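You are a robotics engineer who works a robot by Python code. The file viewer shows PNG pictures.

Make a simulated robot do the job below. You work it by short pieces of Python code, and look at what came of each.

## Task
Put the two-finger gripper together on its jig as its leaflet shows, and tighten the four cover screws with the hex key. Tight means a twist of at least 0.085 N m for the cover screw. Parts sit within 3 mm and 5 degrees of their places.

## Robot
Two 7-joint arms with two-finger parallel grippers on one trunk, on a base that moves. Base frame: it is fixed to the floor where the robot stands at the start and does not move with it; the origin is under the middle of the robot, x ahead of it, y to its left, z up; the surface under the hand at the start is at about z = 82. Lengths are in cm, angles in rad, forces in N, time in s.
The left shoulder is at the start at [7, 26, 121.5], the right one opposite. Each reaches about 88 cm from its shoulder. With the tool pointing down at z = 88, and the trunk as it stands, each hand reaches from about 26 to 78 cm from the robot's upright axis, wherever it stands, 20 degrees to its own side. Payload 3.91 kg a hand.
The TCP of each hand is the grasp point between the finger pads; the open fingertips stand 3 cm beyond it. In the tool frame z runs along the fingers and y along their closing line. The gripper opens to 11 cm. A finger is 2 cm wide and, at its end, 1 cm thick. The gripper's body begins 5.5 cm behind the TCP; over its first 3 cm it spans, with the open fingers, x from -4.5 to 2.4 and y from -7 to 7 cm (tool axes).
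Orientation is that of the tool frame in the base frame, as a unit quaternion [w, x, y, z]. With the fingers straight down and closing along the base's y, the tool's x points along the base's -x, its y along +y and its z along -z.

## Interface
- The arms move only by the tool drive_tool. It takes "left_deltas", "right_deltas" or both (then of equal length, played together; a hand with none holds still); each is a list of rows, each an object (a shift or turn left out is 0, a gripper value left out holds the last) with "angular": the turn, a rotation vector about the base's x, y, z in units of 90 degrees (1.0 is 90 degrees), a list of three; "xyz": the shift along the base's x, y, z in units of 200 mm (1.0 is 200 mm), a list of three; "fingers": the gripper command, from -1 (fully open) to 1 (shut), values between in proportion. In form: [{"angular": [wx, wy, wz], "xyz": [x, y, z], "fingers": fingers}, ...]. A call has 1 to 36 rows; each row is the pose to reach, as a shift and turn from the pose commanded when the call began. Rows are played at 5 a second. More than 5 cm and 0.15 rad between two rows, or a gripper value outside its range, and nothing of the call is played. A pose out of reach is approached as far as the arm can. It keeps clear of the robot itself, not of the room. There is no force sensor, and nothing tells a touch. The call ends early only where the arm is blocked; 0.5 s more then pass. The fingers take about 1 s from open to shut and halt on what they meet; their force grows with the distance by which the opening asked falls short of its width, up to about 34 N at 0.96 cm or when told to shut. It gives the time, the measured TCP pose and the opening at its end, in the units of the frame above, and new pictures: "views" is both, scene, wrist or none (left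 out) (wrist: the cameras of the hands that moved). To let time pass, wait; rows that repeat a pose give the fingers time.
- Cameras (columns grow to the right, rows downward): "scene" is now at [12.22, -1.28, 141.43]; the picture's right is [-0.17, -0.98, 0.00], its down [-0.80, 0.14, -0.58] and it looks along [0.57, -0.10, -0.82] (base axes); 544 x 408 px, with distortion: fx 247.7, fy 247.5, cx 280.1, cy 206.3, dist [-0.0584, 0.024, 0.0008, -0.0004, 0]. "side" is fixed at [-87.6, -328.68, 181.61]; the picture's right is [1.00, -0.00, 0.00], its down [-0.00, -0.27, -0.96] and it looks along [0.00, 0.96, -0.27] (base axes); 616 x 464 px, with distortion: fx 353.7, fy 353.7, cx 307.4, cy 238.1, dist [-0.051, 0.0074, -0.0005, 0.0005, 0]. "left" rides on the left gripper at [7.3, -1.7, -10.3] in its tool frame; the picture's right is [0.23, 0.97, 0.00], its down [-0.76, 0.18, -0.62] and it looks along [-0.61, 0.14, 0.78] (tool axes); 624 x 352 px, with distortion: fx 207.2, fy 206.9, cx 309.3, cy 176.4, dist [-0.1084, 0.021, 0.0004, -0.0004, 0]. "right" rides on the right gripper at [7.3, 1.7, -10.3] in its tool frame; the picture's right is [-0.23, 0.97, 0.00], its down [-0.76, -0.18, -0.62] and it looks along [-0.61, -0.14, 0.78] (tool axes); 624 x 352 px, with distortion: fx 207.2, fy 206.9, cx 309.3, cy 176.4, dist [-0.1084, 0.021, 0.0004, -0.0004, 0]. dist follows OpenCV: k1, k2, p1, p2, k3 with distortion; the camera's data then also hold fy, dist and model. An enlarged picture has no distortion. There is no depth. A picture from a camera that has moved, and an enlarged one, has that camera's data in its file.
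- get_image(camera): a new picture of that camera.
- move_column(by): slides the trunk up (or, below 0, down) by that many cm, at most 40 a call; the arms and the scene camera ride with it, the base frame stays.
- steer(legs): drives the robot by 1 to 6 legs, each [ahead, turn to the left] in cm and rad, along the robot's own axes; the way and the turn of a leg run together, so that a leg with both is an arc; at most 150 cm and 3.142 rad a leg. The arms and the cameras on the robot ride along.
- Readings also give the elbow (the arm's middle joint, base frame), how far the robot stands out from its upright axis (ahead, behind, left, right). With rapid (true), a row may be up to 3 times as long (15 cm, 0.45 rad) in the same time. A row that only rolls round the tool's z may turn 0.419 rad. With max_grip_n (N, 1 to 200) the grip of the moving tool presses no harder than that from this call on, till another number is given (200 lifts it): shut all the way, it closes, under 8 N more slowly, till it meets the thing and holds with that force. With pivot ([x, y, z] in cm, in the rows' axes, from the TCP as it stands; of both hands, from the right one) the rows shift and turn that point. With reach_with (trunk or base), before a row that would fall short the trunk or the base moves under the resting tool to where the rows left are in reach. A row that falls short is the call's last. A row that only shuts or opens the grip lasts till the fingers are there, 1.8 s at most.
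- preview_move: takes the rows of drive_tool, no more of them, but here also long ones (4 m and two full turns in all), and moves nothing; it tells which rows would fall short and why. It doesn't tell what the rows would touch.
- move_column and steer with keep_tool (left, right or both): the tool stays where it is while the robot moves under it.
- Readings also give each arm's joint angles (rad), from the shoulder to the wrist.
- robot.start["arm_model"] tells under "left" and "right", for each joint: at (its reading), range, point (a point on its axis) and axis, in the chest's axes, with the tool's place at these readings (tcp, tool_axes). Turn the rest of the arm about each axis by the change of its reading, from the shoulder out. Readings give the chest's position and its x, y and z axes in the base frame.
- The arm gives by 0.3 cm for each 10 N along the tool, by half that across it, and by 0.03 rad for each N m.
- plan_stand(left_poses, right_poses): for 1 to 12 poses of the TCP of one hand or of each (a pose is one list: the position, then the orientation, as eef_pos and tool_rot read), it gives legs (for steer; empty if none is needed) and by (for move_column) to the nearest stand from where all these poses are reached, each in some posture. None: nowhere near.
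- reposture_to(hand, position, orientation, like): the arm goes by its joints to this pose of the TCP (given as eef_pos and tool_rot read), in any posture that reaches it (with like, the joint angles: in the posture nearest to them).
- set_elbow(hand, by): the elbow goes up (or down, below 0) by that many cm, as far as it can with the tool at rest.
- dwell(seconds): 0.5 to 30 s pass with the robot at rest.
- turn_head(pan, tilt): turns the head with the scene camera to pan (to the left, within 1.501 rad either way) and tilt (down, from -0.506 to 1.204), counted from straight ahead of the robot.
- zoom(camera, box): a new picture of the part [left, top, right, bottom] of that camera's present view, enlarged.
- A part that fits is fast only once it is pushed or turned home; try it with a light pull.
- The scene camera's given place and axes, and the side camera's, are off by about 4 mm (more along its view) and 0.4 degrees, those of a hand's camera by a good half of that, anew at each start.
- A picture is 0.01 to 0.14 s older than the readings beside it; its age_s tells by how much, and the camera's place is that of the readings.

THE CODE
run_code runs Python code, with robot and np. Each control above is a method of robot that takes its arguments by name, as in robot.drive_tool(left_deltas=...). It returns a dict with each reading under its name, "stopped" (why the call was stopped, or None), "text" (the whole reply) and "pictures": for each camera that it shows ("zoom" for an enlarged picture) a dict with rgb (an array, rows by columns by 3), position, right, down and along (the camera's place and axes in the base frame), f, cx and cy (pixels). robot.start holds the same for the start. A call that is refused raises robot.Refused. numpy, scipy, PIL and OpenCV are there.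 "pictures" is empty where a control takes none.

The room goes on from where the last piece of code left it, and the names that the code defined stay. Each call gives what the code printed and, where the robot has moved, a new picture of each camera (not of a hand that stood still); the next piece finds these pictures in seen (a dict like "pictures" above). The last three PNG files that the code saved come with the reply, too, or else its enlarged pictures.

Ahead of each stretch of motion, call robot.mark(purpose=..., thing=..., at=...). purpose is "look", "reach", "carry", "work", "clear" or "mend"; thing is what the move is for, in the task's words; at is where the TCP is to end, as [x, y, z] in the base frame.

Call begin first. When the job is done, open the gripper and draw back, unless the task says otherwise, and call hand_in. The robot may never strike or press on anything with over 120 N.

Request:
begin()

```text
The code runs in /workdir/runs/start0.
t: 0.0
left_eef_pos: [60.41, 18.86, 116.87]
left_tool_rot: [-0.001, 0.0, 1.0, 0.001]
left_gripper_width: 10.98
left_joint angles: [2.182, 0.197, -2.096, 1.196, -1.459, 0.693, 2.445]
left_elbow: [38.61, 30.56, 141.74]
right_eef_pos: [45.27, -27.5, 112.73]
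right_tool_rot: [0.0, 0.0, 1.0, 0.0]
right_gripper_width: 10.99
right_joint angles: [2.217, 0.698, -1.864, 2.068, -1.459, 0.492, 2.896]
right_elbow: [32.38, -48.03, 139.57]
trunk travel left (down, up): [-72.5, 21.5]
robot x, y, heading: [0.17, -0.15, -0.0]
stands out: [65.8, 28.4, 39.1, 55.4]
chest position: [0.12, -0.08, 121.45]
chest axes: [[1.0, 0.0, -0.0002], [0.0, 1.0, 0.0001], [0.0002, -0.0001, 1.0]]
head pan, tilt: [-0.175, 0.956]
at 0 s; pictures: scene, right, left, side
```

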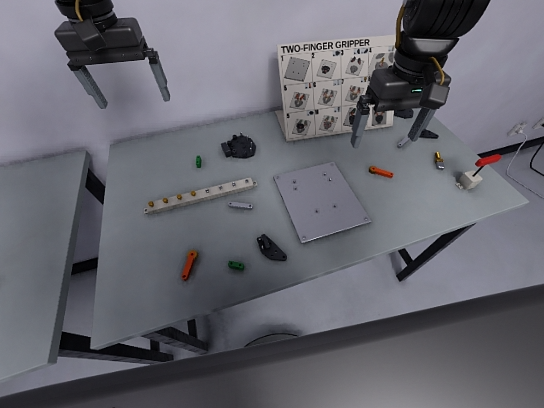

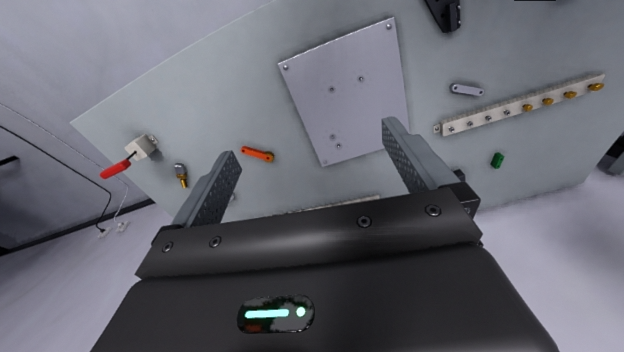

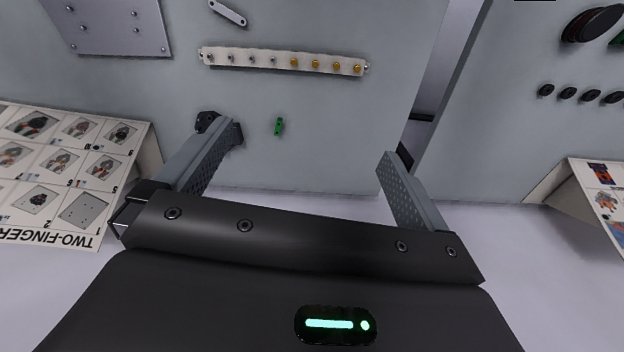

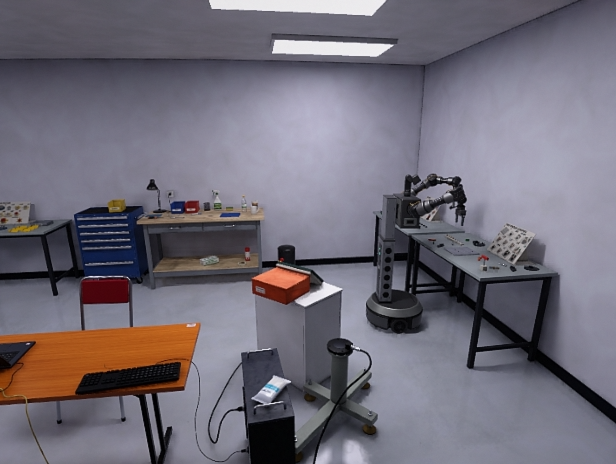

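```python
from PIL import Image
import cv2
def sv(p,name):
    Image.fromarray(p['rgb']).save(name)
print(robot.start.keys())
r=robot.zoom(camera='scene',box=[270,30,410,150])
print(r['pictures']['zoom'].keys(), r['pictures']['zoom']['rgb'].shape)
print(r['text'])
print(robot.start['arm_model'])
```

```text
dict_keys(['stopped', 'text', 't', 'left_eef_pos', 'left_tool_rot', 'left_gripper_width', 'left_joint angles', 'left_elbow', 'right_eef_pos', 'right_tool_rot', 'right_gripper_width', 'right_joint angles', 'right_elbow', 'trunk travel left (down, up)', 'robot x, y, heading', 'stands out', 'chest position', 'chest axes', 'head pan, tilt', 'pictures', 'arm_model'])
dict_keys(['position', 'right', 'down', 'along', 'f', 'cx', 'cy', 'age_s', 'rgb']) (410, 544, 3)
3.25 times; it has an f, cx and cy of its own
{'left': {'at': [2.18236, 0.19722, -2.09579, 1.19573, -1.45997, 0.69255, 2.4459], 'range': [[-1.15192, 2.96706], [-0.40143, 2.56563], [-2.56563, 2.56563], [0.03491, 2.51327], [-1.46608, 1.46608], [-2.00713, 2.00713], [-3.00197, 3.00197]], 'point': [[6.98, 18.79, 0.01], [6.98, 26.02, 0.01], [16.09, 28.25, 6.4], [38.68, 30.81, 20.35], [56.55, 15.68, 20.36], [60.35, 18.85, 14.39], [60.35, 18.85, 8.89]], 'axis': [[0.0, -1.0, 0.0001], [-0.5743, 0.0001, 0.8186], [-0.8028, -0.1959, -0.5632], [0.4165, 0.4915, -0.7648], [-0.5906, -0.4932, -0.6387], [-0.6408, 0.7677, -0.0003], [-0.0003, 0.0001, 1.0]], 'slides': [False, False, False, False, False, False, False], 'tcp': [60.36, 18.85, -4.61], 'tool_axes': [[-1.0, 0.0001, -0.0003], [0.0001, 1.0, -0.0001], [0.0003, -0.0001, -1.0]]}, 'right': {'at': [2.21709, 0.69743, -1.86488, 2.06752, -1.45997, 0.49148, 2.89515], 'range': [[-1.15192, 2.96706], [-0.40143, 2.56563], [-2.56563, 2.56563], [0.03491, 2.51327], [-1.46608, 1.46608], [-2.00713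, 2.00713], [-3.00197, 3.00197]], 'point': [[6.98, -18.77, 0.01], [6.98, -26.01, 0.01], [13.92, -33.3, 5.25], [32.19, -48.03, 17.91], [41.65, -26.63, 17.11], [45.2, -27.53, 10.27], [45.2, -27.53, 4.77]], 'axis': [[0.0, -1.0, 0.0001], [0.6024, -0.0001, -0.7982], [0.6118, -0.6423, 0.4618], [-0.428, 0.2222, 0.8761], [0.8549, -0.215, 0.4722], [0.2442, 0.9697, -0.0004], [0.0001, -0.0004, -1.0]], 'slides': [False, False, False, False, False, False, False], 'tcp': [45.2, -27.54, -8.73], 'tool_axes': [[-1.0, 0.0002, -0.0001], [0.0002, 1.0, -0.0004], [0.0001, -0.0004, -1.0]]}}
at 0 s; pictures: 002_zoom.png
```

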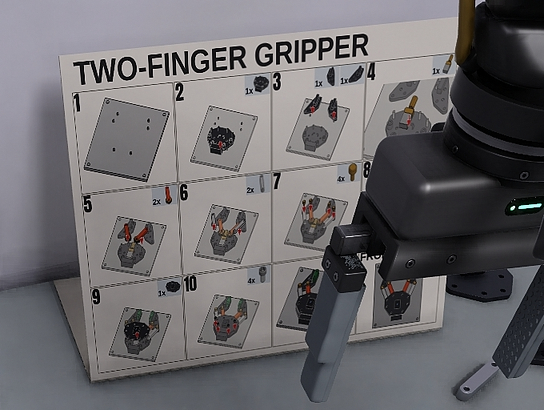

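```python
def Z(cam,box,name=None):
    r=robot.zoom(camera=cam,box=box)
    p=r['pictures']['zoom']
    if name: sv(p,name)
    return p
def up(p,name,s=2):
    im=Image.fromarray(p['rgb']); im=im.resize((im.width*s,im.height*s),Image.LANCZOS); im.save(name)
up(Z('scene',[280,45,345,94]),'a.png')
up(Z('scene',[280,75,345,124]),'b.png')
up(Z('scene',[280,100,345,149]),'c.png')
```

```text
at 0 s; pictures: a.png, b.png, c.png
```

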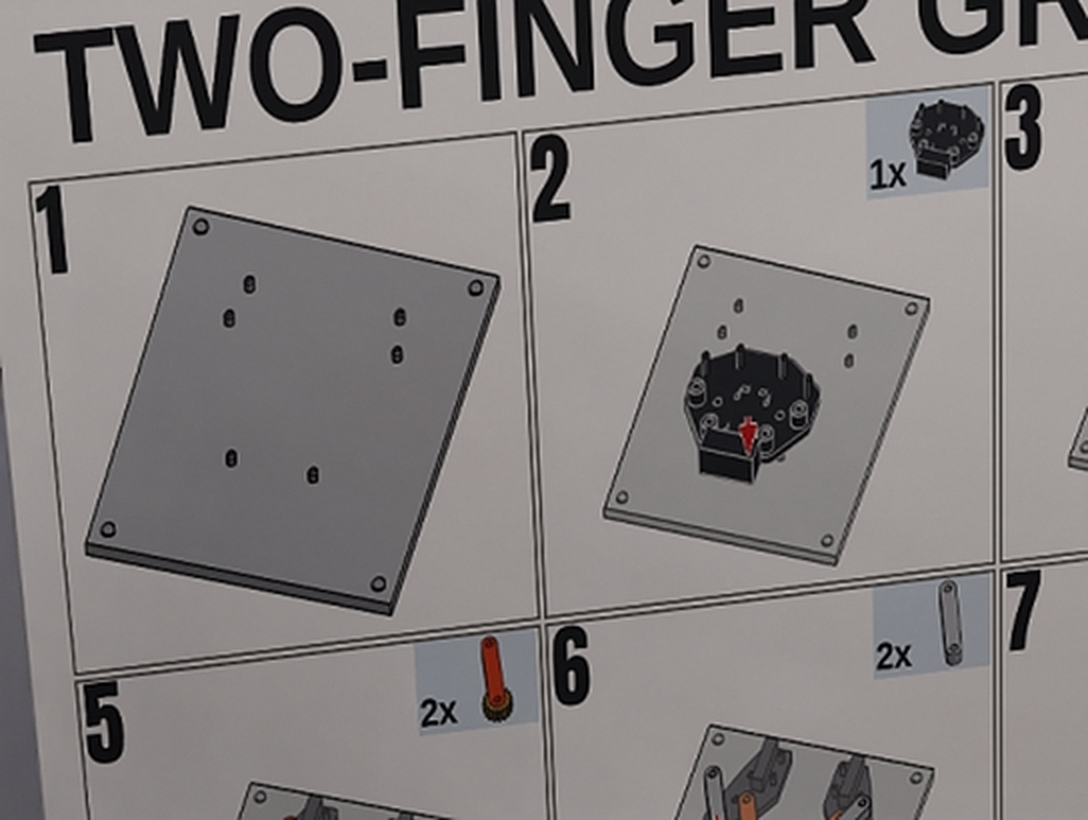

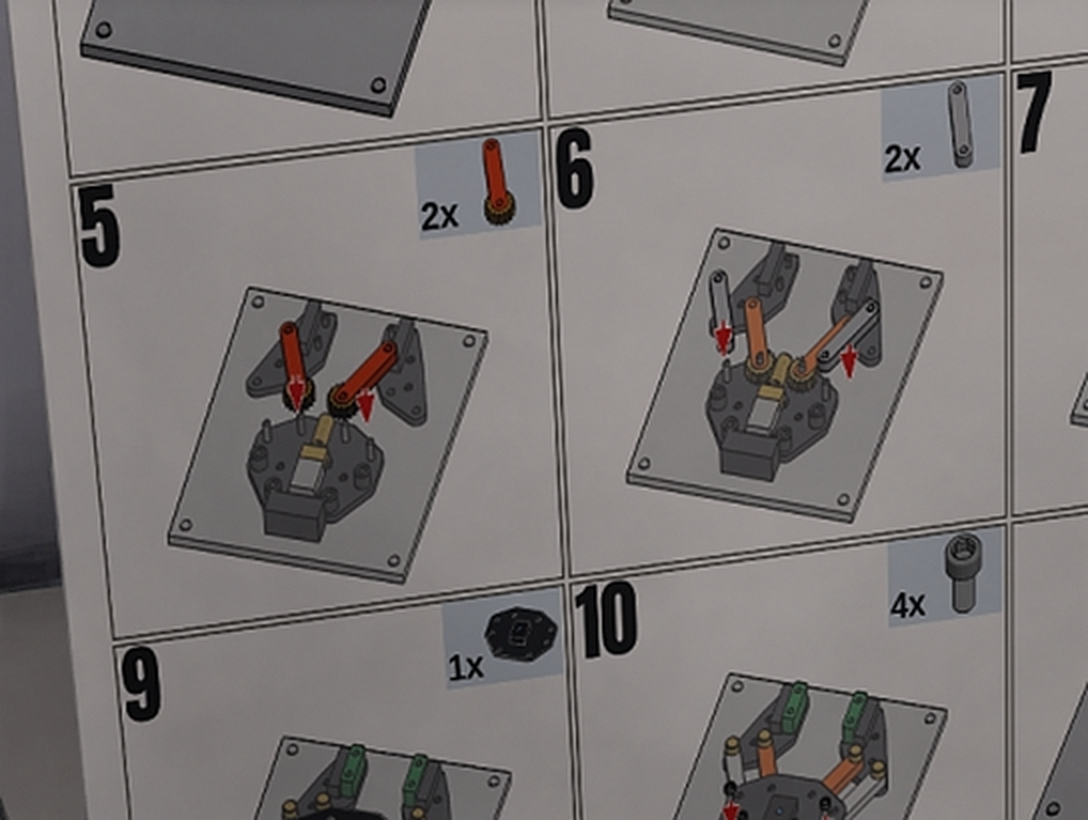

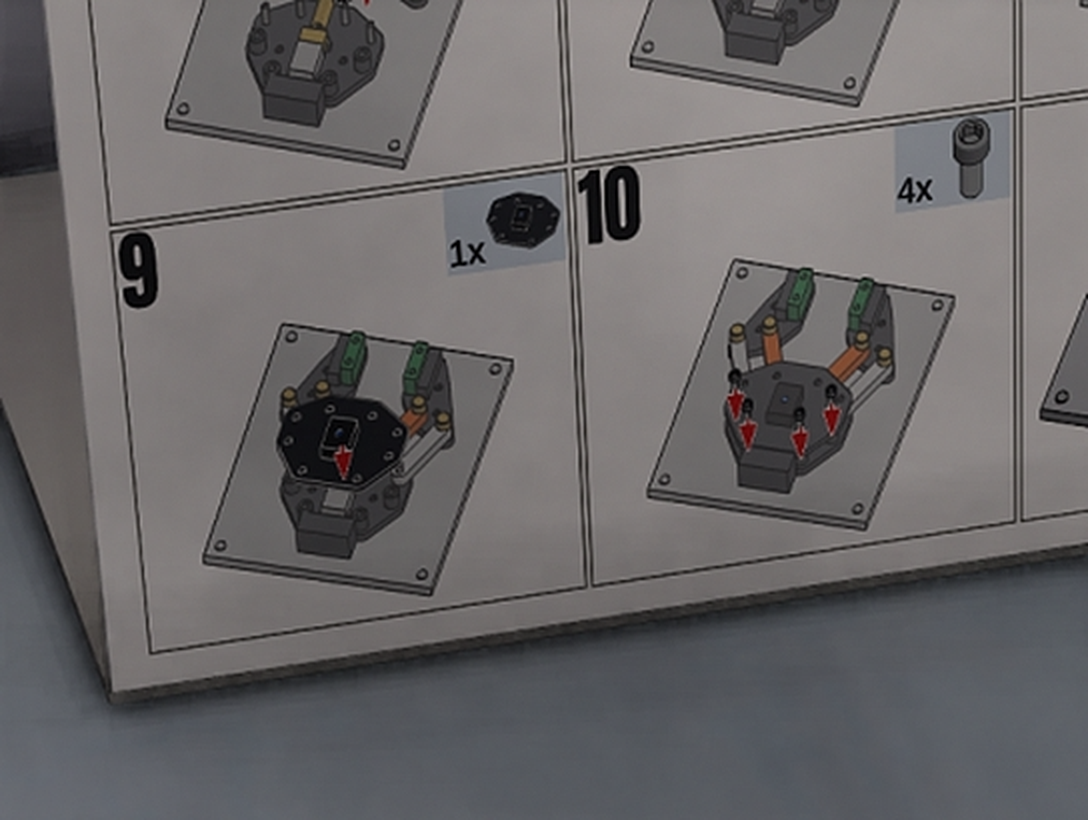

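```python
up(Z('scene',[335,40,400,89]),'a.png')
up(Z('scene',[335,70,400,119]),'b.png')
up(Z('scene',[335,92,400,141]),'c.png')
```

```text
at 0 s; pictures: a.png, b.png, c.png
```

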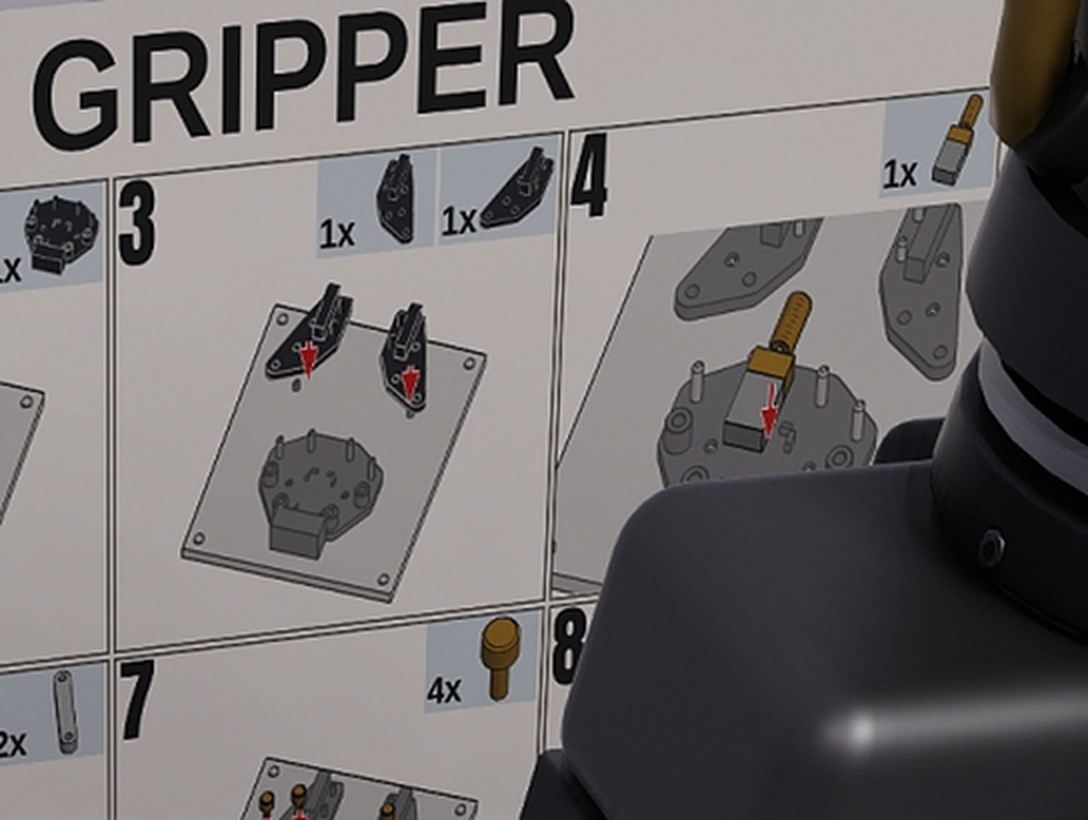

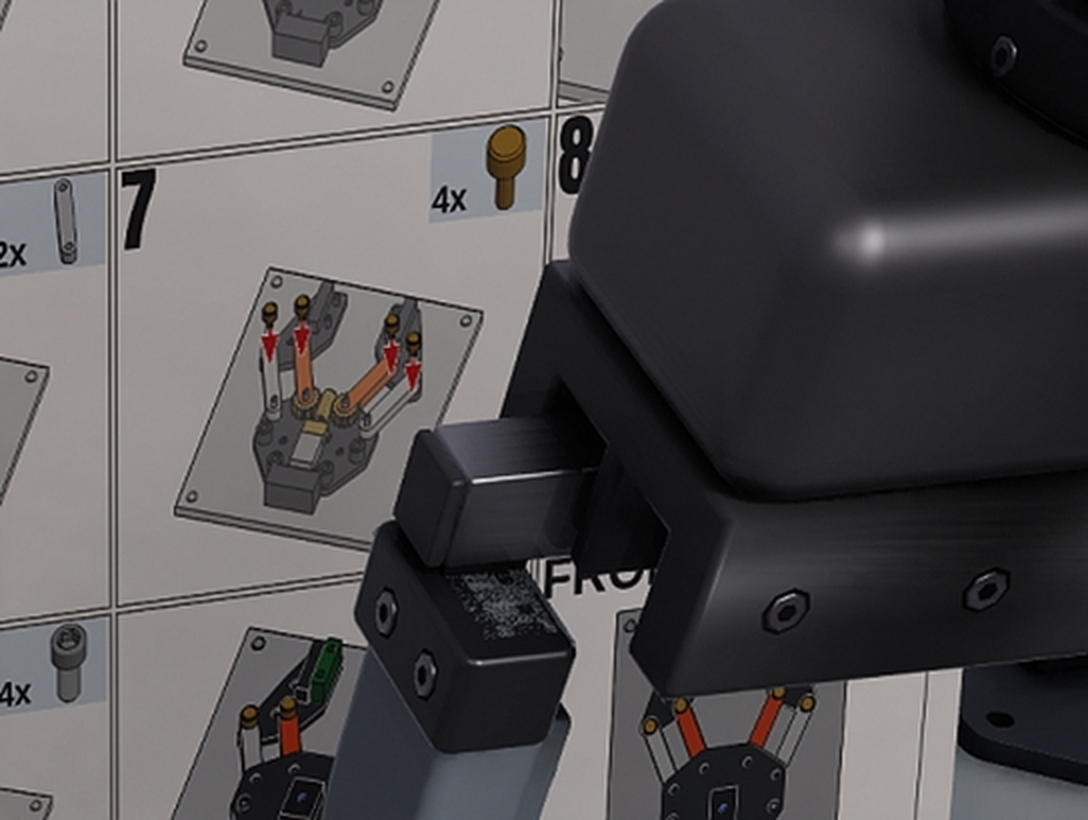

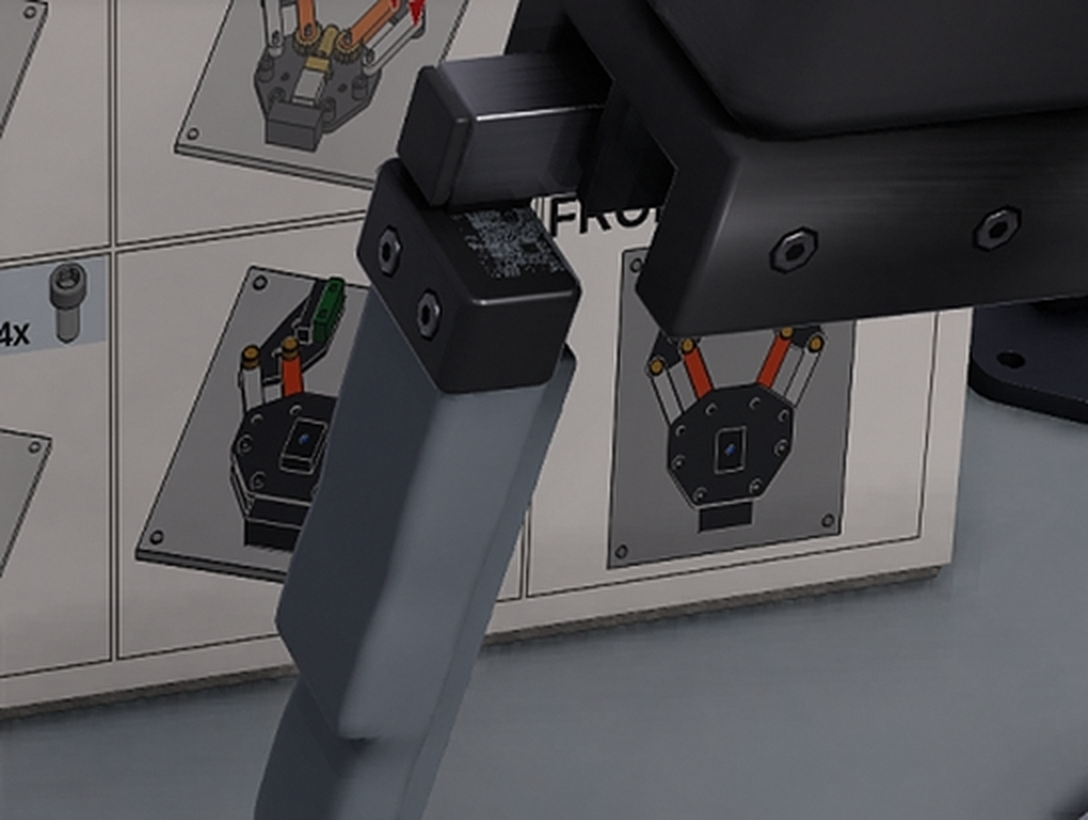

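```python
p=Z('left',[0,95,170,255]); Image.fromarray(p['rgb']).rotate(180).resize((p['rgb'].shape[1]*2,p['rgb'].shape[0]*2),Image.LANCZOS).save('a.png')
up(Z('scene',[130,120,400,300]),'b.png')
up(Z('scene',[340,90,540,240]),'c.png')
```

```text
at 0 s; pictures: a.png, b.png, c.png
```

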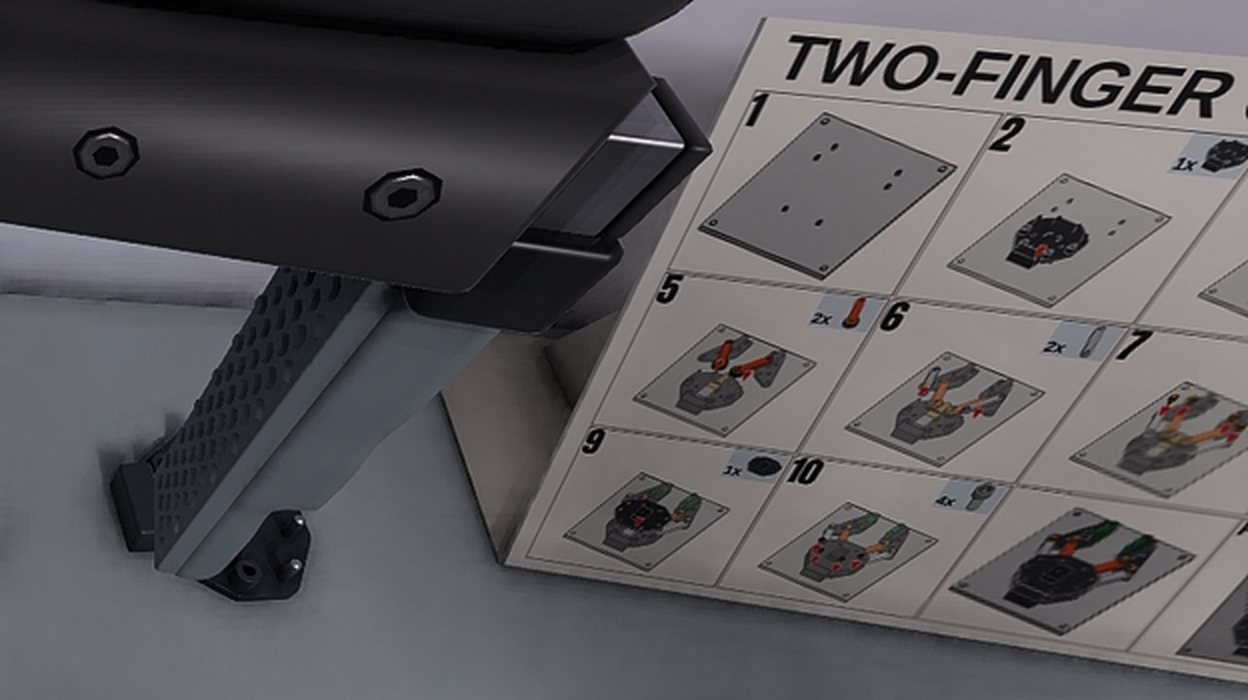

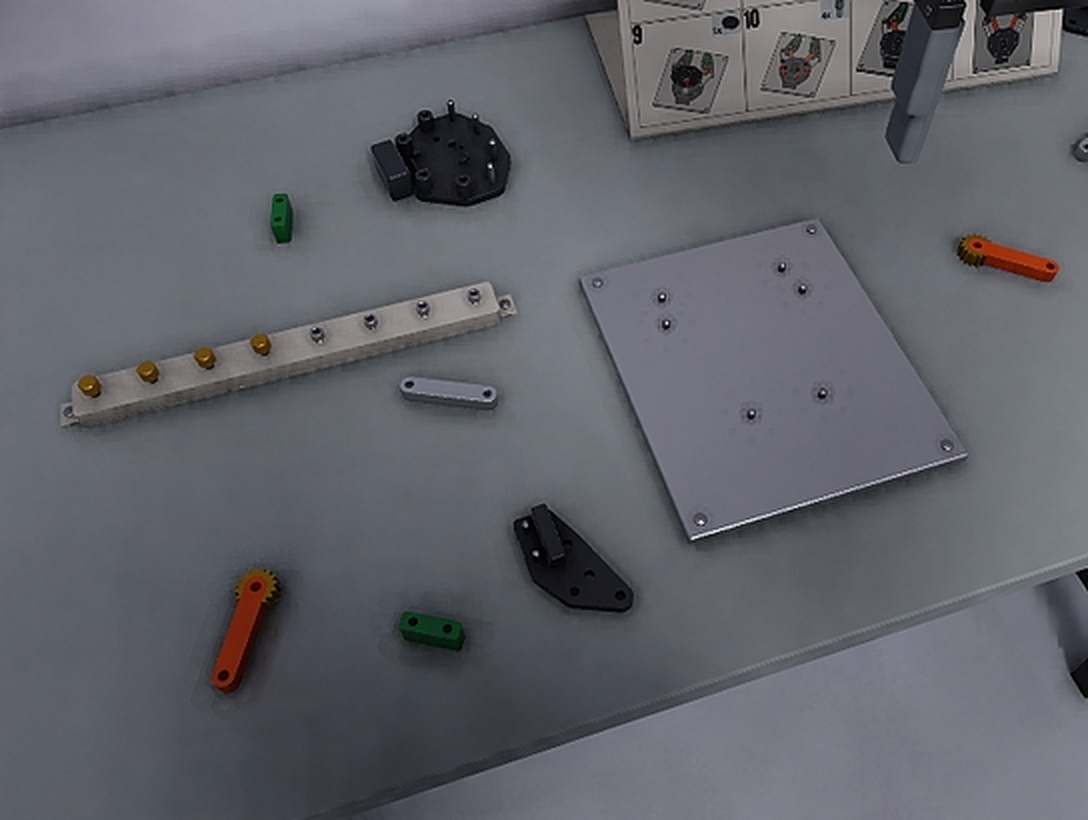

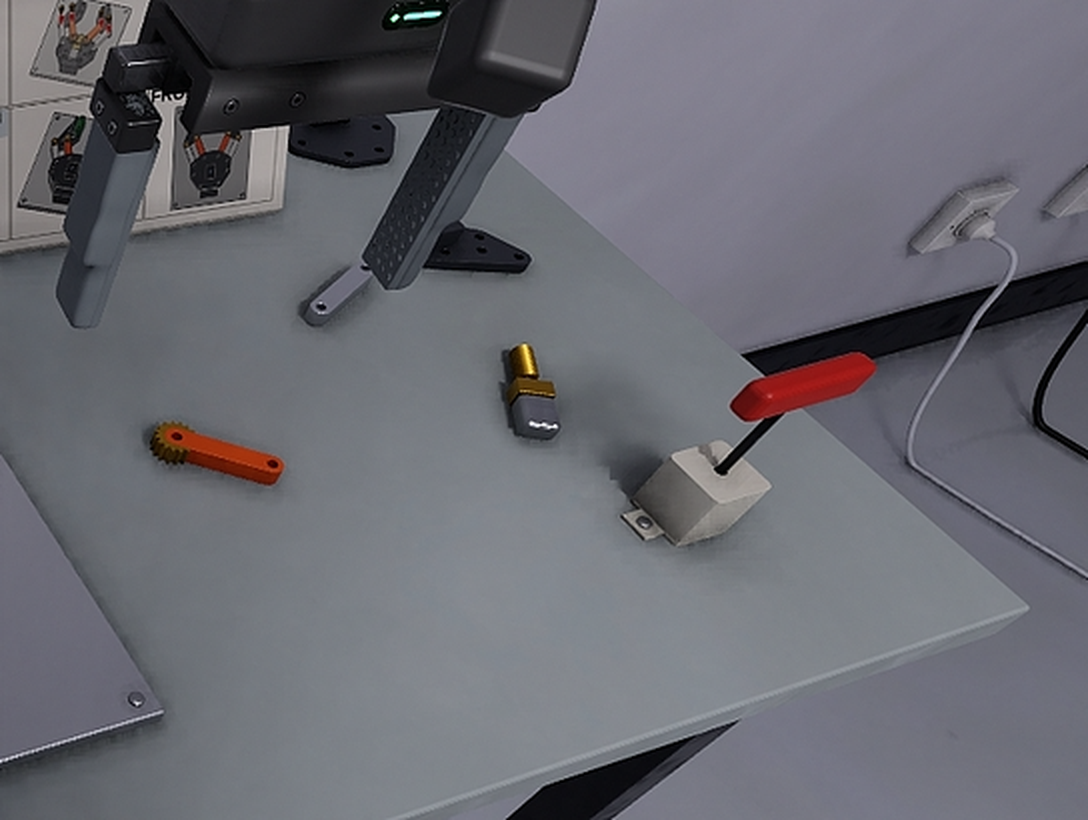

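```python
np.set_printoptions(precision=3,suppress=True,linewidth=160)
for c in ['scene','left','right']:
    p=robot.start['pictures'][c]
    print(c,{k:v for k,v in p.items() if k!='rgb'})
p=Z('scene',[280,160,370,228]); print({k:v for k,v in p.items() if k!='rgb'},p['rgb'].shape)
p=Z('right',[300,60,404,118]); print({k:v for k,v in p.items() if k!='rgb'},p['rgb'].shape)
p=Z('right',[300,60,340,100]); print({k:v for k,v in p.items() if k!='rgb'},p['rgb'].shape)
import time
print({k:v for k,v in robot.start.items() if k not in('pictures','arm_model','text')})
```

```text
scene {'position': array([ 12.22,  -1.28, 141.43]), 'right': array([-0.174, -0.985,  0.   ]), 'down': array([-0.804,  0.142, -0.577]), 'along': array([ 0.568, -0.101, -0.817]), 'f': 247.7, 'cx': 280.1, 'cy': 206.3, 'fy': 247.5, 'dist': array([-0.058,  0.024,  0.001, -0.   ,  0.   ]), 'model': 'radial', 'age_s': 0.045}
left {'position': array([ 53.11,  17.16, 127.16]), 'right': array([-0.227,  0.974, -0.   ]), 'down': array([0.762, 0.178, 0.622]), 'along': array([ 0.606,  0.141, -0.783]), 'f': 207.2, 'cx': 309.3, 'cy': 176.4, 'fy': 206.9, 'dist': array([-0.108,  0.021,  0.   , -0.   ,  0.   ]), 'model': 'radial', 'age_s': 0.043}
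right {'position': array([ 38.01, -25.82, 122.89]), 'right': array([ 0.228,  0.974, -0.   ]), 'down': array([ 0.762, -0.178,  0.622]), 'along': array([ 0.606, -0.142, -0.783]), 'f': 207.2, 'cx': 309.3, 'cy': 176.4, 'fy': 206.9, 'dist': array([-0.108,  0.021,  0.   , -0.   ,  0.   ]), 'model': 'radial', 'age_s': 0.049}
{'position': array([ 12.22,  -1.28, 141.43]), 'right': array([-0.174, -0.985,  0.   ]), 'down': array([-0.804,  0.142, -0.577]), 'along': array([ 0.568, -0.101, -0.817]), 'f': 1478.2, 'cx': 1.3, 'cy': 279.3, 'age_s': 0.045} (410, 544, 3)
{'position': array([ 38.01, -25.82, 122.89]), 'right': array([ 0.228,  0.974, -0.   ]), 'down': array([ 0.762, -0.178,  0.622]), 'along': array([ 0.606, -0.142, -0.783]), 'f': 1121.8, 'cx': 65.7, 'cy': 669.9, 'age_s': 0.049} (350, 624, 3)
{'position': array([ 38.01, -25.82, 122.89]), 'right': array([ 0.228,  0.974, -0.   ]), 'down': array([ 0.762, -0.178,  0.622]), 'along': array([ 0.606, -0.142, -0.783]), 'f': 1673.0, 'cx': 221.7, 'cy': 978.1, 'age_s': 0.049} (350, 624, 3)
{'stopped': None, 't': 0.0, 'left_eef_pos': [60.41, 18.86, 116.87], 'left_tool_rot': [-0.001, 0.0, 1.0, 0.001], 'left_gripper_width': 10.98, 'left_joint angles': [2.182, 0.197, -2.096, 1.196, -1.459, 0.693, 2.445], 'left_elbow': [38.61, 30.56, 141.74], 'right_eef_pos': [45.27, -27.5, 112.73], 'right_tool_rot': [0.0, 0.0, 1.0, 0.0], 'right_gripper_width': 10.99, 'right_joint angles': [2.217, 0.698, -1.864, 2.068, -1.459, 0.492, 2.896], 'right_elbow': [32.38, -48.03, 139.57], 'trunk travel left (down, up)': [-72.5, 21.5], 'robot x, y, heading': [0.17, -0.15, -0.0], 'stands out': [65.8, 28.4, 39.1, 55.4], 'chest position': [0.12, -0.08, 121.45], 'chest axes': [[1.0, 0.0, -0.0002], [0.0, 1.0, 0.0001], [0.0002, -0.0001, 1.0]], 'head pan, tilt': [-0.175, 0.956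]}
at 0 s; pictures: 012_zoom.png, 013_zoom.png, 014_zoom.png
```

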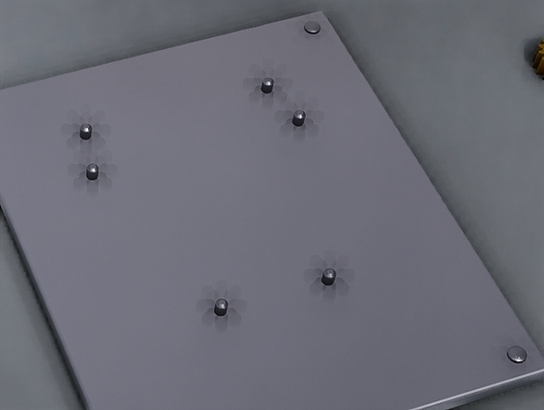

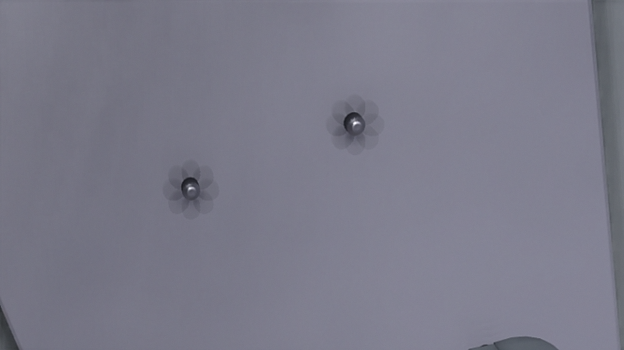

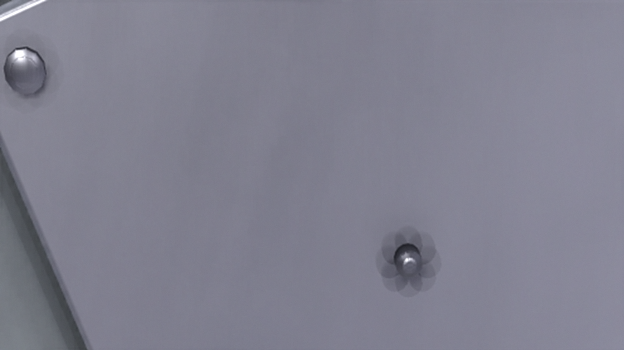

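```python
from PIL import ImageDraw, ImageFont
from scipy.spatial.transform import Rotation as Ro
from scipy.optimize import least_squares
import pickle, copy
def axes(p): return np.array([p['right'],p['down'],p['along']],float)
def proj(p,X):
    X=np.asarray(X,float); c=(X-p['position'])@axes(p).T
    x=c[...,0]/c[...,2]; y=c[...,1]/c[...,2]
    if 'dist' in p:
        k1,k2,p1,p2,k3=p['dist']; r2=x*x+y*y; s=1+k1*r2+k2*r2*r2+k3*r2**3
        x,y=x*s+2*p1*x*y+p2*(r2+2*x*x), y*s+p1*(r2+2*y*y)+2*p2*x*y
    return np.stack([p['f']*x+p['cx'],p.get('fy',p['f'])*y+p['cy']],-1)
def ray(p,uv):
    uv=np.asarray(uv,float)
    x=(uv[...,0]-p['cx'])/p['f']; y=(uv[...,1]-p['cy'])/p.get('fy',p['f'])
    if 'dist' in p:
        xd,yd=x.copy(),y.copy(); k1,k2,p1,p2,k3=p['dist']
        for _ in range(30):
            r2=x*x+y*y; s=1+k1*r2+k2*r2*r2+k3*r2**3
            x=(xd-2*p1*x*y-p2*(r2+2*x*x))/s; y=(yd-p1*(r2+2*y*y)-2*p2*x*y)/s
    d=np.stack([x,y,np.ones_like(x)],-1)@np.linalg.inv(axes(p)).T
    return d/np.linalg.norm(d,axis=-1,keepdims=True)
def onz(p,uv,z):
    d=ray(p,uv); t=(z-p['position'][2])/d[...,2]
    return p['position']+d*t[...,None]
def tri(obs):
    A=np.zeros((3,3)); b=np.zeros(3)
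    for p,uv in obs:
        d=ray(p,uv); M=np.eye(3)-np.outer(d,d); A+=M; b+=M@p['position']
    X=np.linalg.solve(A,b)
    return X,[float(np.linalg.norm(np.cross(X-p['position'],ray(p,uv)))) for p,uv in obs]
def full(cam): return robot.get_image(camera=cam)['pictures'][cam]
def tiles(cam,region=None,k=5.5):
    f=full(cam); H,W=f['rgb'].shape[:2]
    l,t,r,b=region or (0,0,W,H); w,h=W/k,H/k
    nx=int(np.ceil((r-l-w)/(w*.85)))+1; ny=int(np.ceil((b-t-h)/(h*.85)))+1
    out=[]
    for y in np.linspace(t,max(t,b-h),max(ny,1)):
        for x in np.linspace(l,max(l,r-w),max(nx,1)):
            out.append(Z(cam,[int(x),int(y),int(min(W,x+w)),int(min(H,y+h))]))
    return out
def sample(ps,X):
    if isinstance(ps,dict): ps=[ps]
    out=np.zeros(X.shape[:2]+(3,),np.uint8); best=np.full(X.shape[:2],-1e9)
    for p in ps:
        uv=proj(p,X).astype(np.float32); H,W=p['rgb'].shape[:2]
        m=np.minimum(np.minimum(uv[...,0],W-1-uv[...,0]),np.minimum(uv[...,1],H-1-uv[...,1]))
        ok=(m>=0)&(((X-p['position'])@p['along'])>0)
        if not ok.any(): continue
        sc=m+p['f']*0.2; ok&=sc>best
        im=cv2.remap(p['rgb'],uv[...,0],uv[...,1],cv2.INTER_CUBIC)
        out[ok]=im[ok]; best[ok]=sc[ok]
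    return out
try: FONT=ImageFont.load_default(size=14)
except: FONT=ImageFont.load_default()
def ortho(ps,c,half,z,n=1000,name=None,step=None,gam=1.0,marks=(),hy=None):
    # picture: up = +x, left = +y
    hx=half; hy=hy or half; s=n/(2*max(hx,hy)); nr=int(round(2*hx*s)); nc=int(round(2*hy*s))
    xs=c[0]+hx-(np.arange(nr)+.5)/s; ys=c[1]+hy-(np.arange(nc)+.5)/s
    X=np.stack(np.broadcast_arrays(xs[:,None],ys[None,:],np.full((1,1),float(z))),-1)
    im=sample(ps,X)
    if gam!=1: im=(255*(im/255.)**gam).astype(np.uint8)
    raw=im.copy(); I=Image.fromarray(im); D=ImageDraw.Draw(I,'RGBA')
    if step:
        for x in np.arange(np.ceil((c[0]-hx)/step)*step,c[0]+hx,step):
            r=(c[0]+hx-x)*s-.5; D.line([0,r,nc,r],fill=(255,255,0,60)); D.text((2,r),'%g'%round(x,2),fill=(255,255,0,255),font=FONT)
        for y in np.arange(np.ceil((c[1]-hy)/step)*step,c[1]+hy,step):
            q=(c[1]+hy-y)*s-.5; D.line([q,0,q,nr],fill=(255,255,0,60)); D.text((q+2,2),'%g'%round(y,2),fill=(255,255,0,255),font=FONT)
    for m in marks:
        r=(c[0]+hx-m[0])*s-.5; q=(c[1]+hy-m[1])*s-.5; rr=m[2]*s if len(m)>2 else 3
        D.ellipse([q-rr,r-rr,q+rr,r+rr],outline=(0,255,255,255))
    if name: I.save(name)
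    return I
t0=time.time()
S0=tiles('scene',(80,90,544,360)); R0=tiles('right',(60,0,624,230)); L0=tiles('left',(0,0,440,200))
print(time.time()-t0,len(S0),len(R0),len(L0))
ortho(S0,(52,-22),32,82,n=1800,name='a.png',step=5,hy=62,gam=.8)
ortho(R0,(52,-22),32,82,n=1800,name='b.png',step=5,hy=62,gam=.8)
ortho(L0,(52,-22),32,82,n=1800,name='c.png',step=5,hy=62,gam=.8)
```

```text
36.05649924278259 30 30 20
at 0 s; pictures: a.png, b.png, c.png
```

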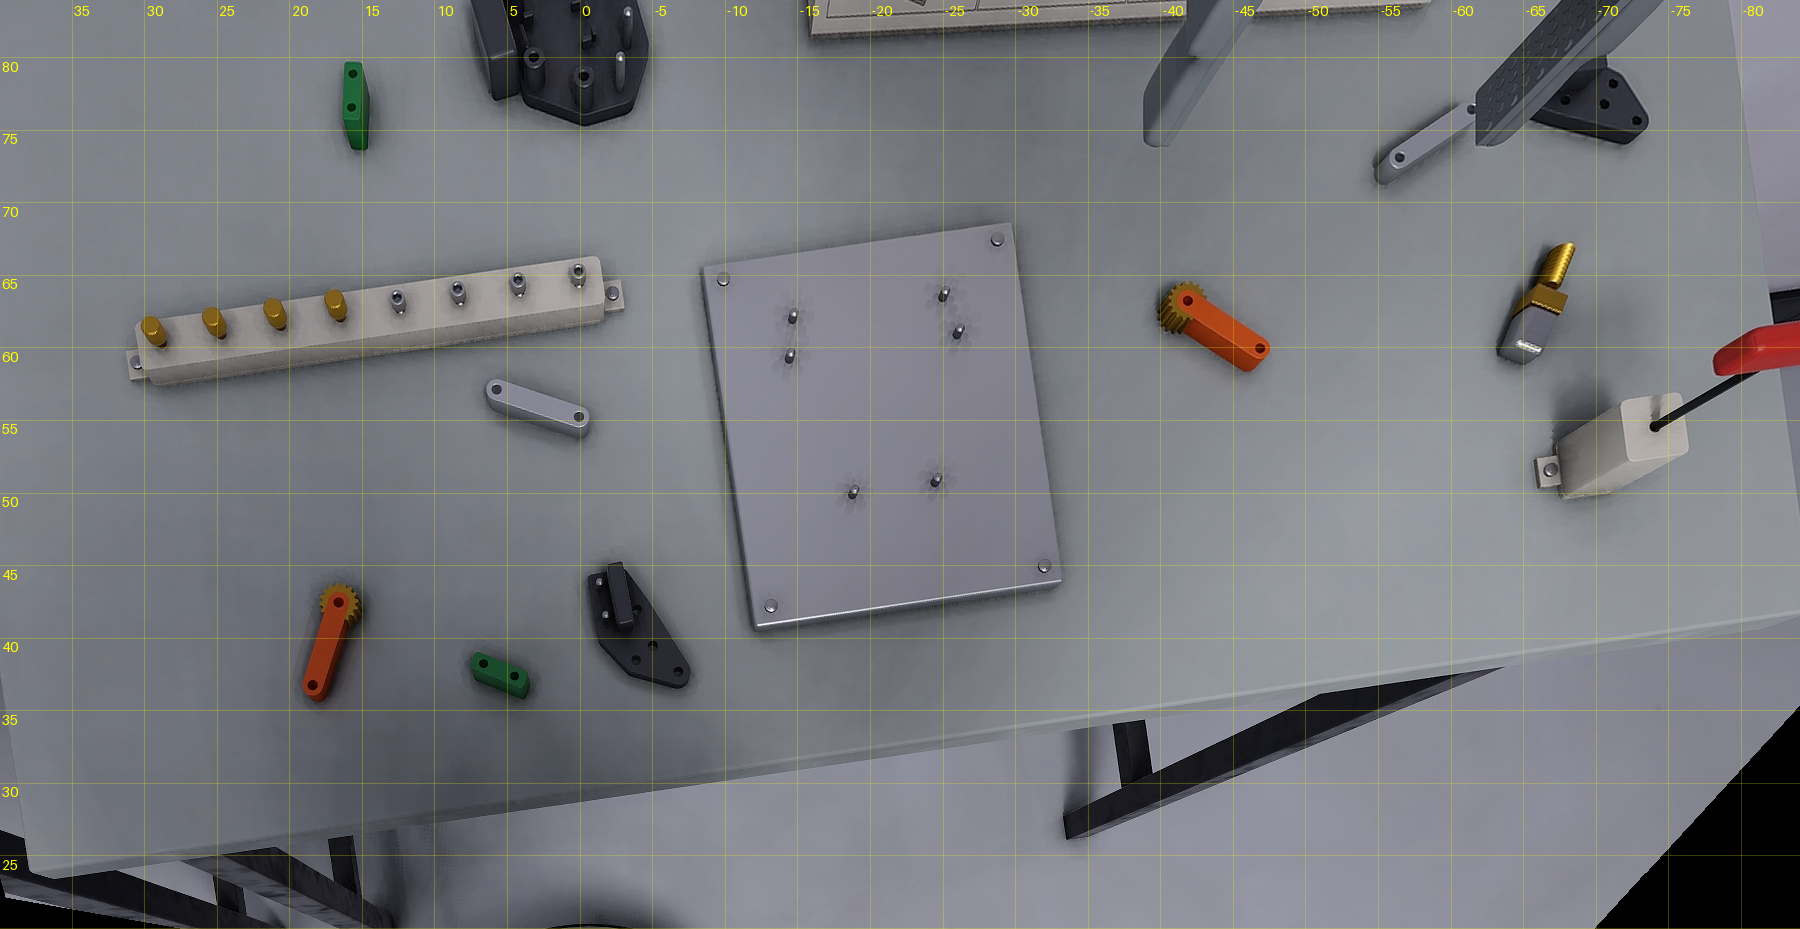

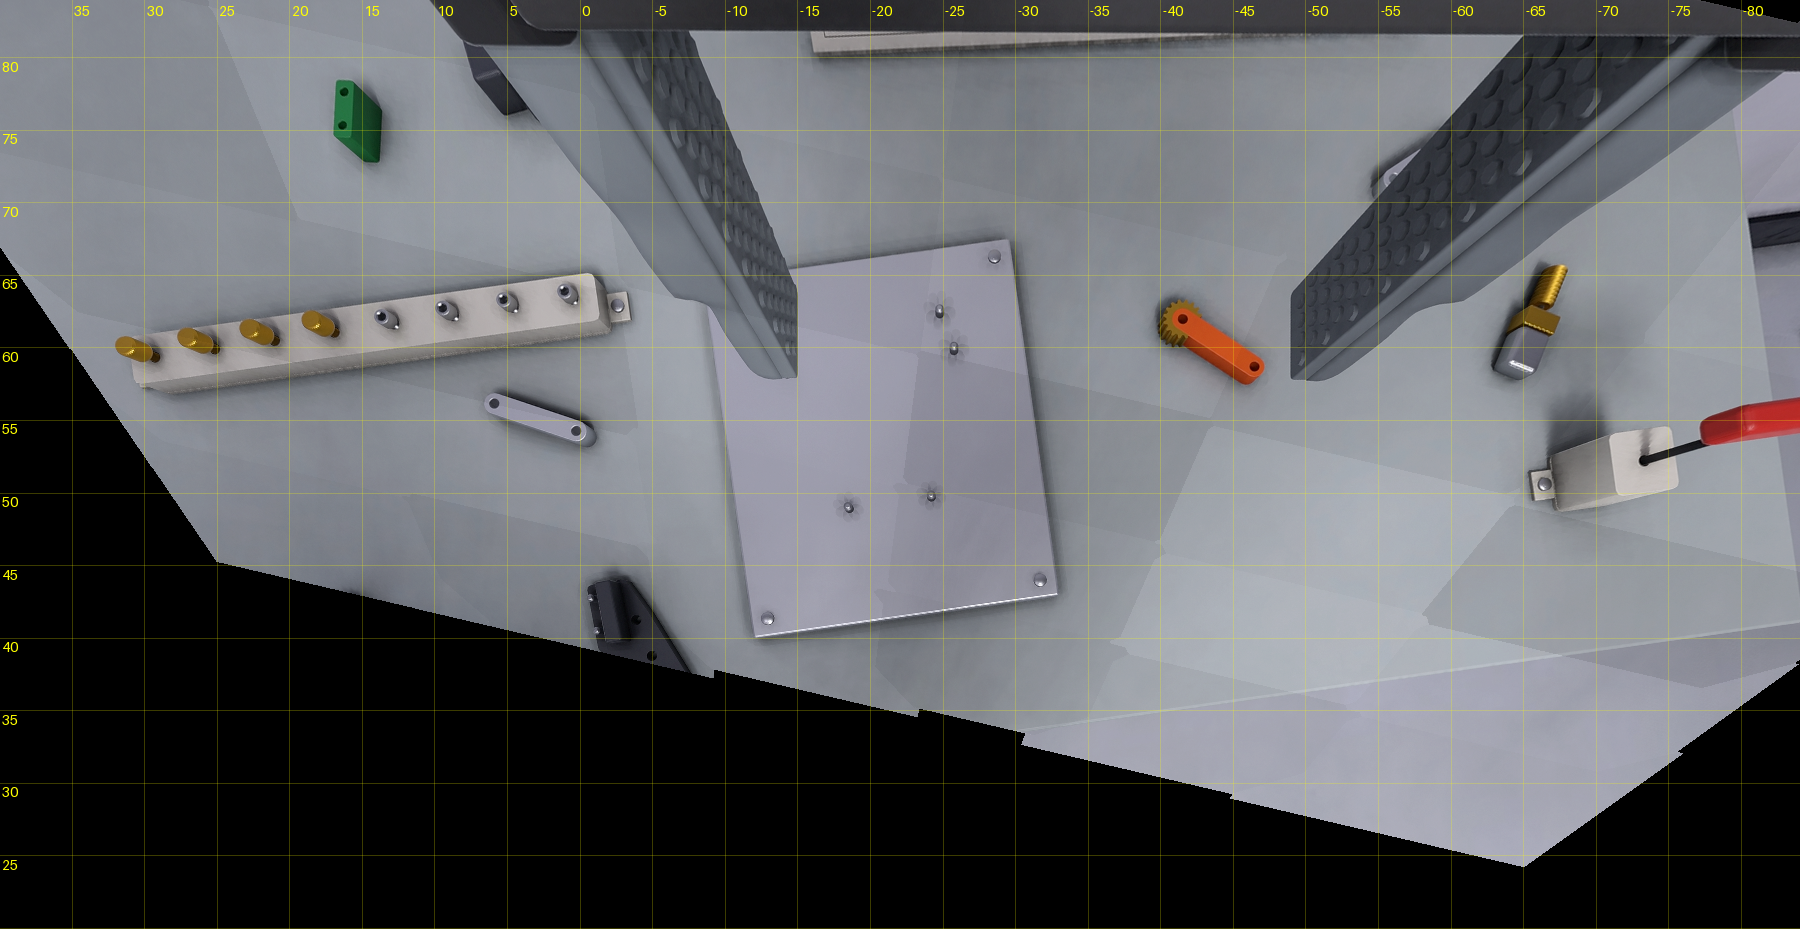

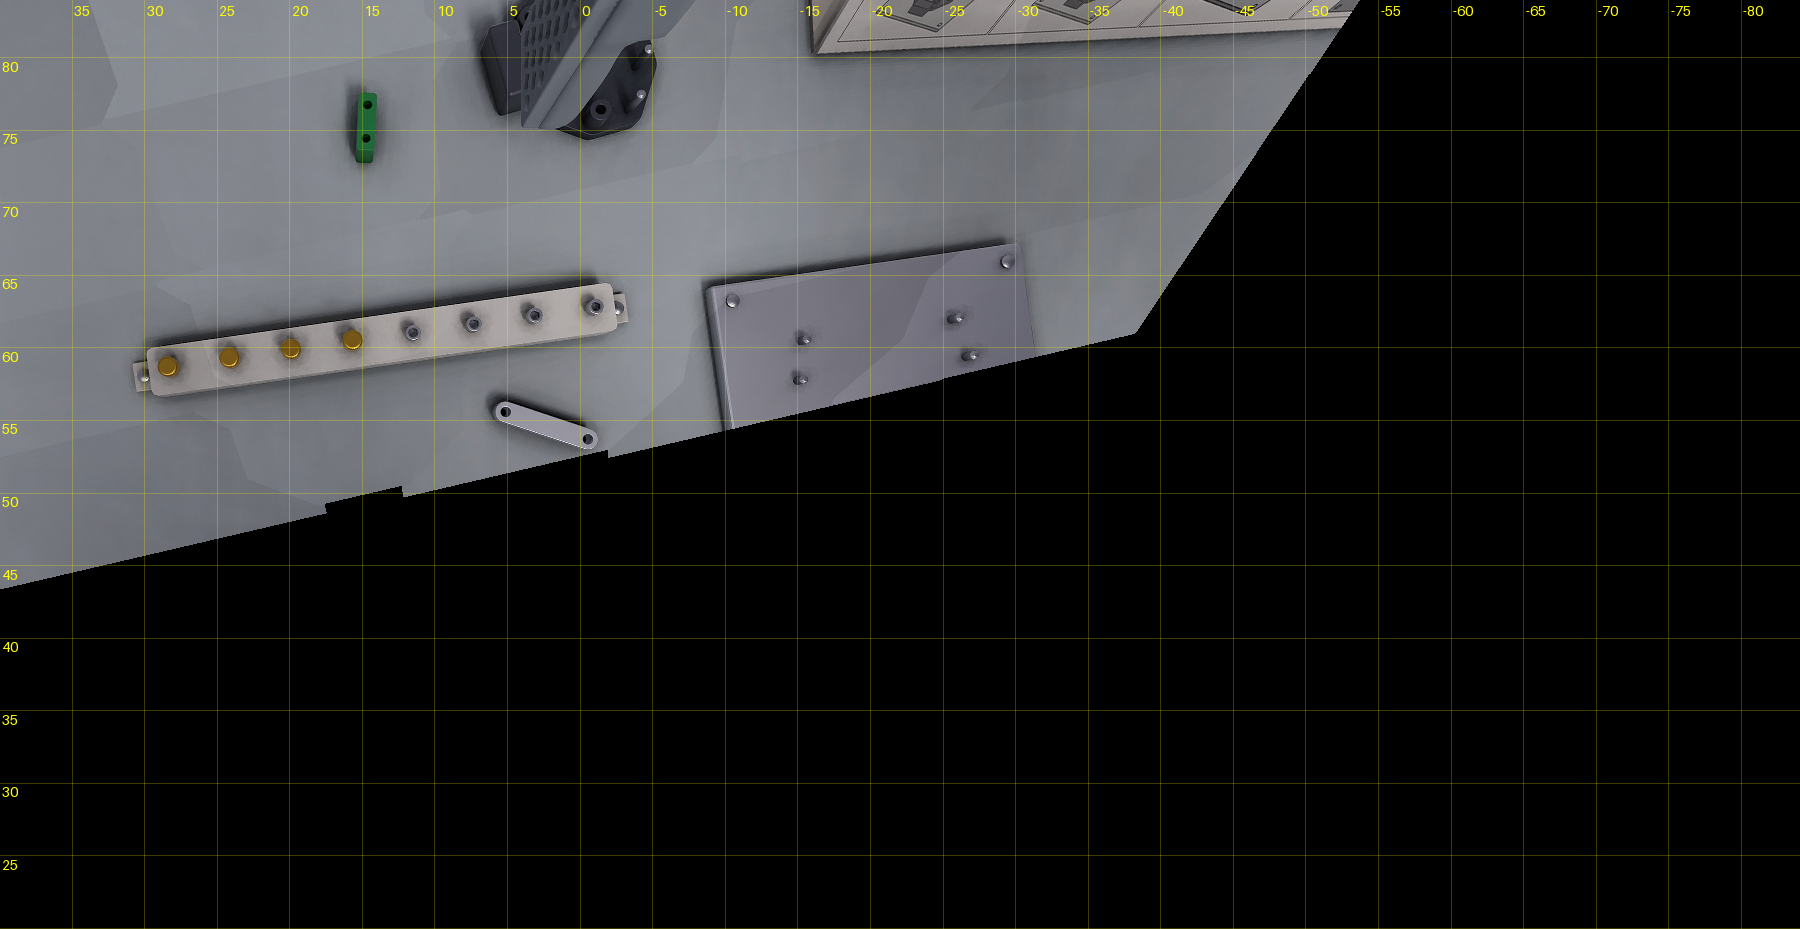

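```python
def look(cam,X,k=6,f=None):
    f=f or full(cam); H,W=f['rgb'].shape[:2]; u,v=proj(f,X); w,h=W/k,H/k
    l=min(max(u-w/2,0),W-w); t=min(max(v-h/2,0),H-h)
    return Z(cam,[int(round(l)),int(round(t)),int(round(l+w)),int(round(t+h))])
def gm(a,g): return (255*(a/255.)**g).astype(np.uint8)
def show(p,name,s=2,g=.7):
    im=Image.fromarray(gm(p['rgb'],g)); im.resize((int(im.width*s),int(im.height*s)),Image.LANCZOS).save(name)
def grid(ps,name,cols=2,s=1.5,g=.7):
    ims=[p if isinstance(p,Image.Image) else Image.fromarray(gm(p['rgb'],g)) for p in ps]
    ims=[i.resize((int(i.width*s),int(i.height*s)),Image.LANCZOS) if s!=1 else i for i in ims]
    w=max(i.width for i in ims); h=max(i.height for i in ims); rows=-(-len(ims)//cols)
    G=Image.new('RGB',(w*cols,h*rows))
    for n,i in enumerate(ims): G.paste(i,((n%cols)*w,(n//cols)*h))
    G.save(name)
show(look('scene',[80,1,83],k=10),'a.png',g=.55)
show(look('scene',[40,-4,83],k=9),'b.png',g=.55)
grid([look('scene',X,k=11) for X in ([40,17,83],[37,5,83],[55,3,83],[61,-43,83],[62,-65,83],[75,-65,83])],'c.png',cols=3,s=1.1)
```

```text
at 0 s; pictures: a.png, b.png, c.png
```

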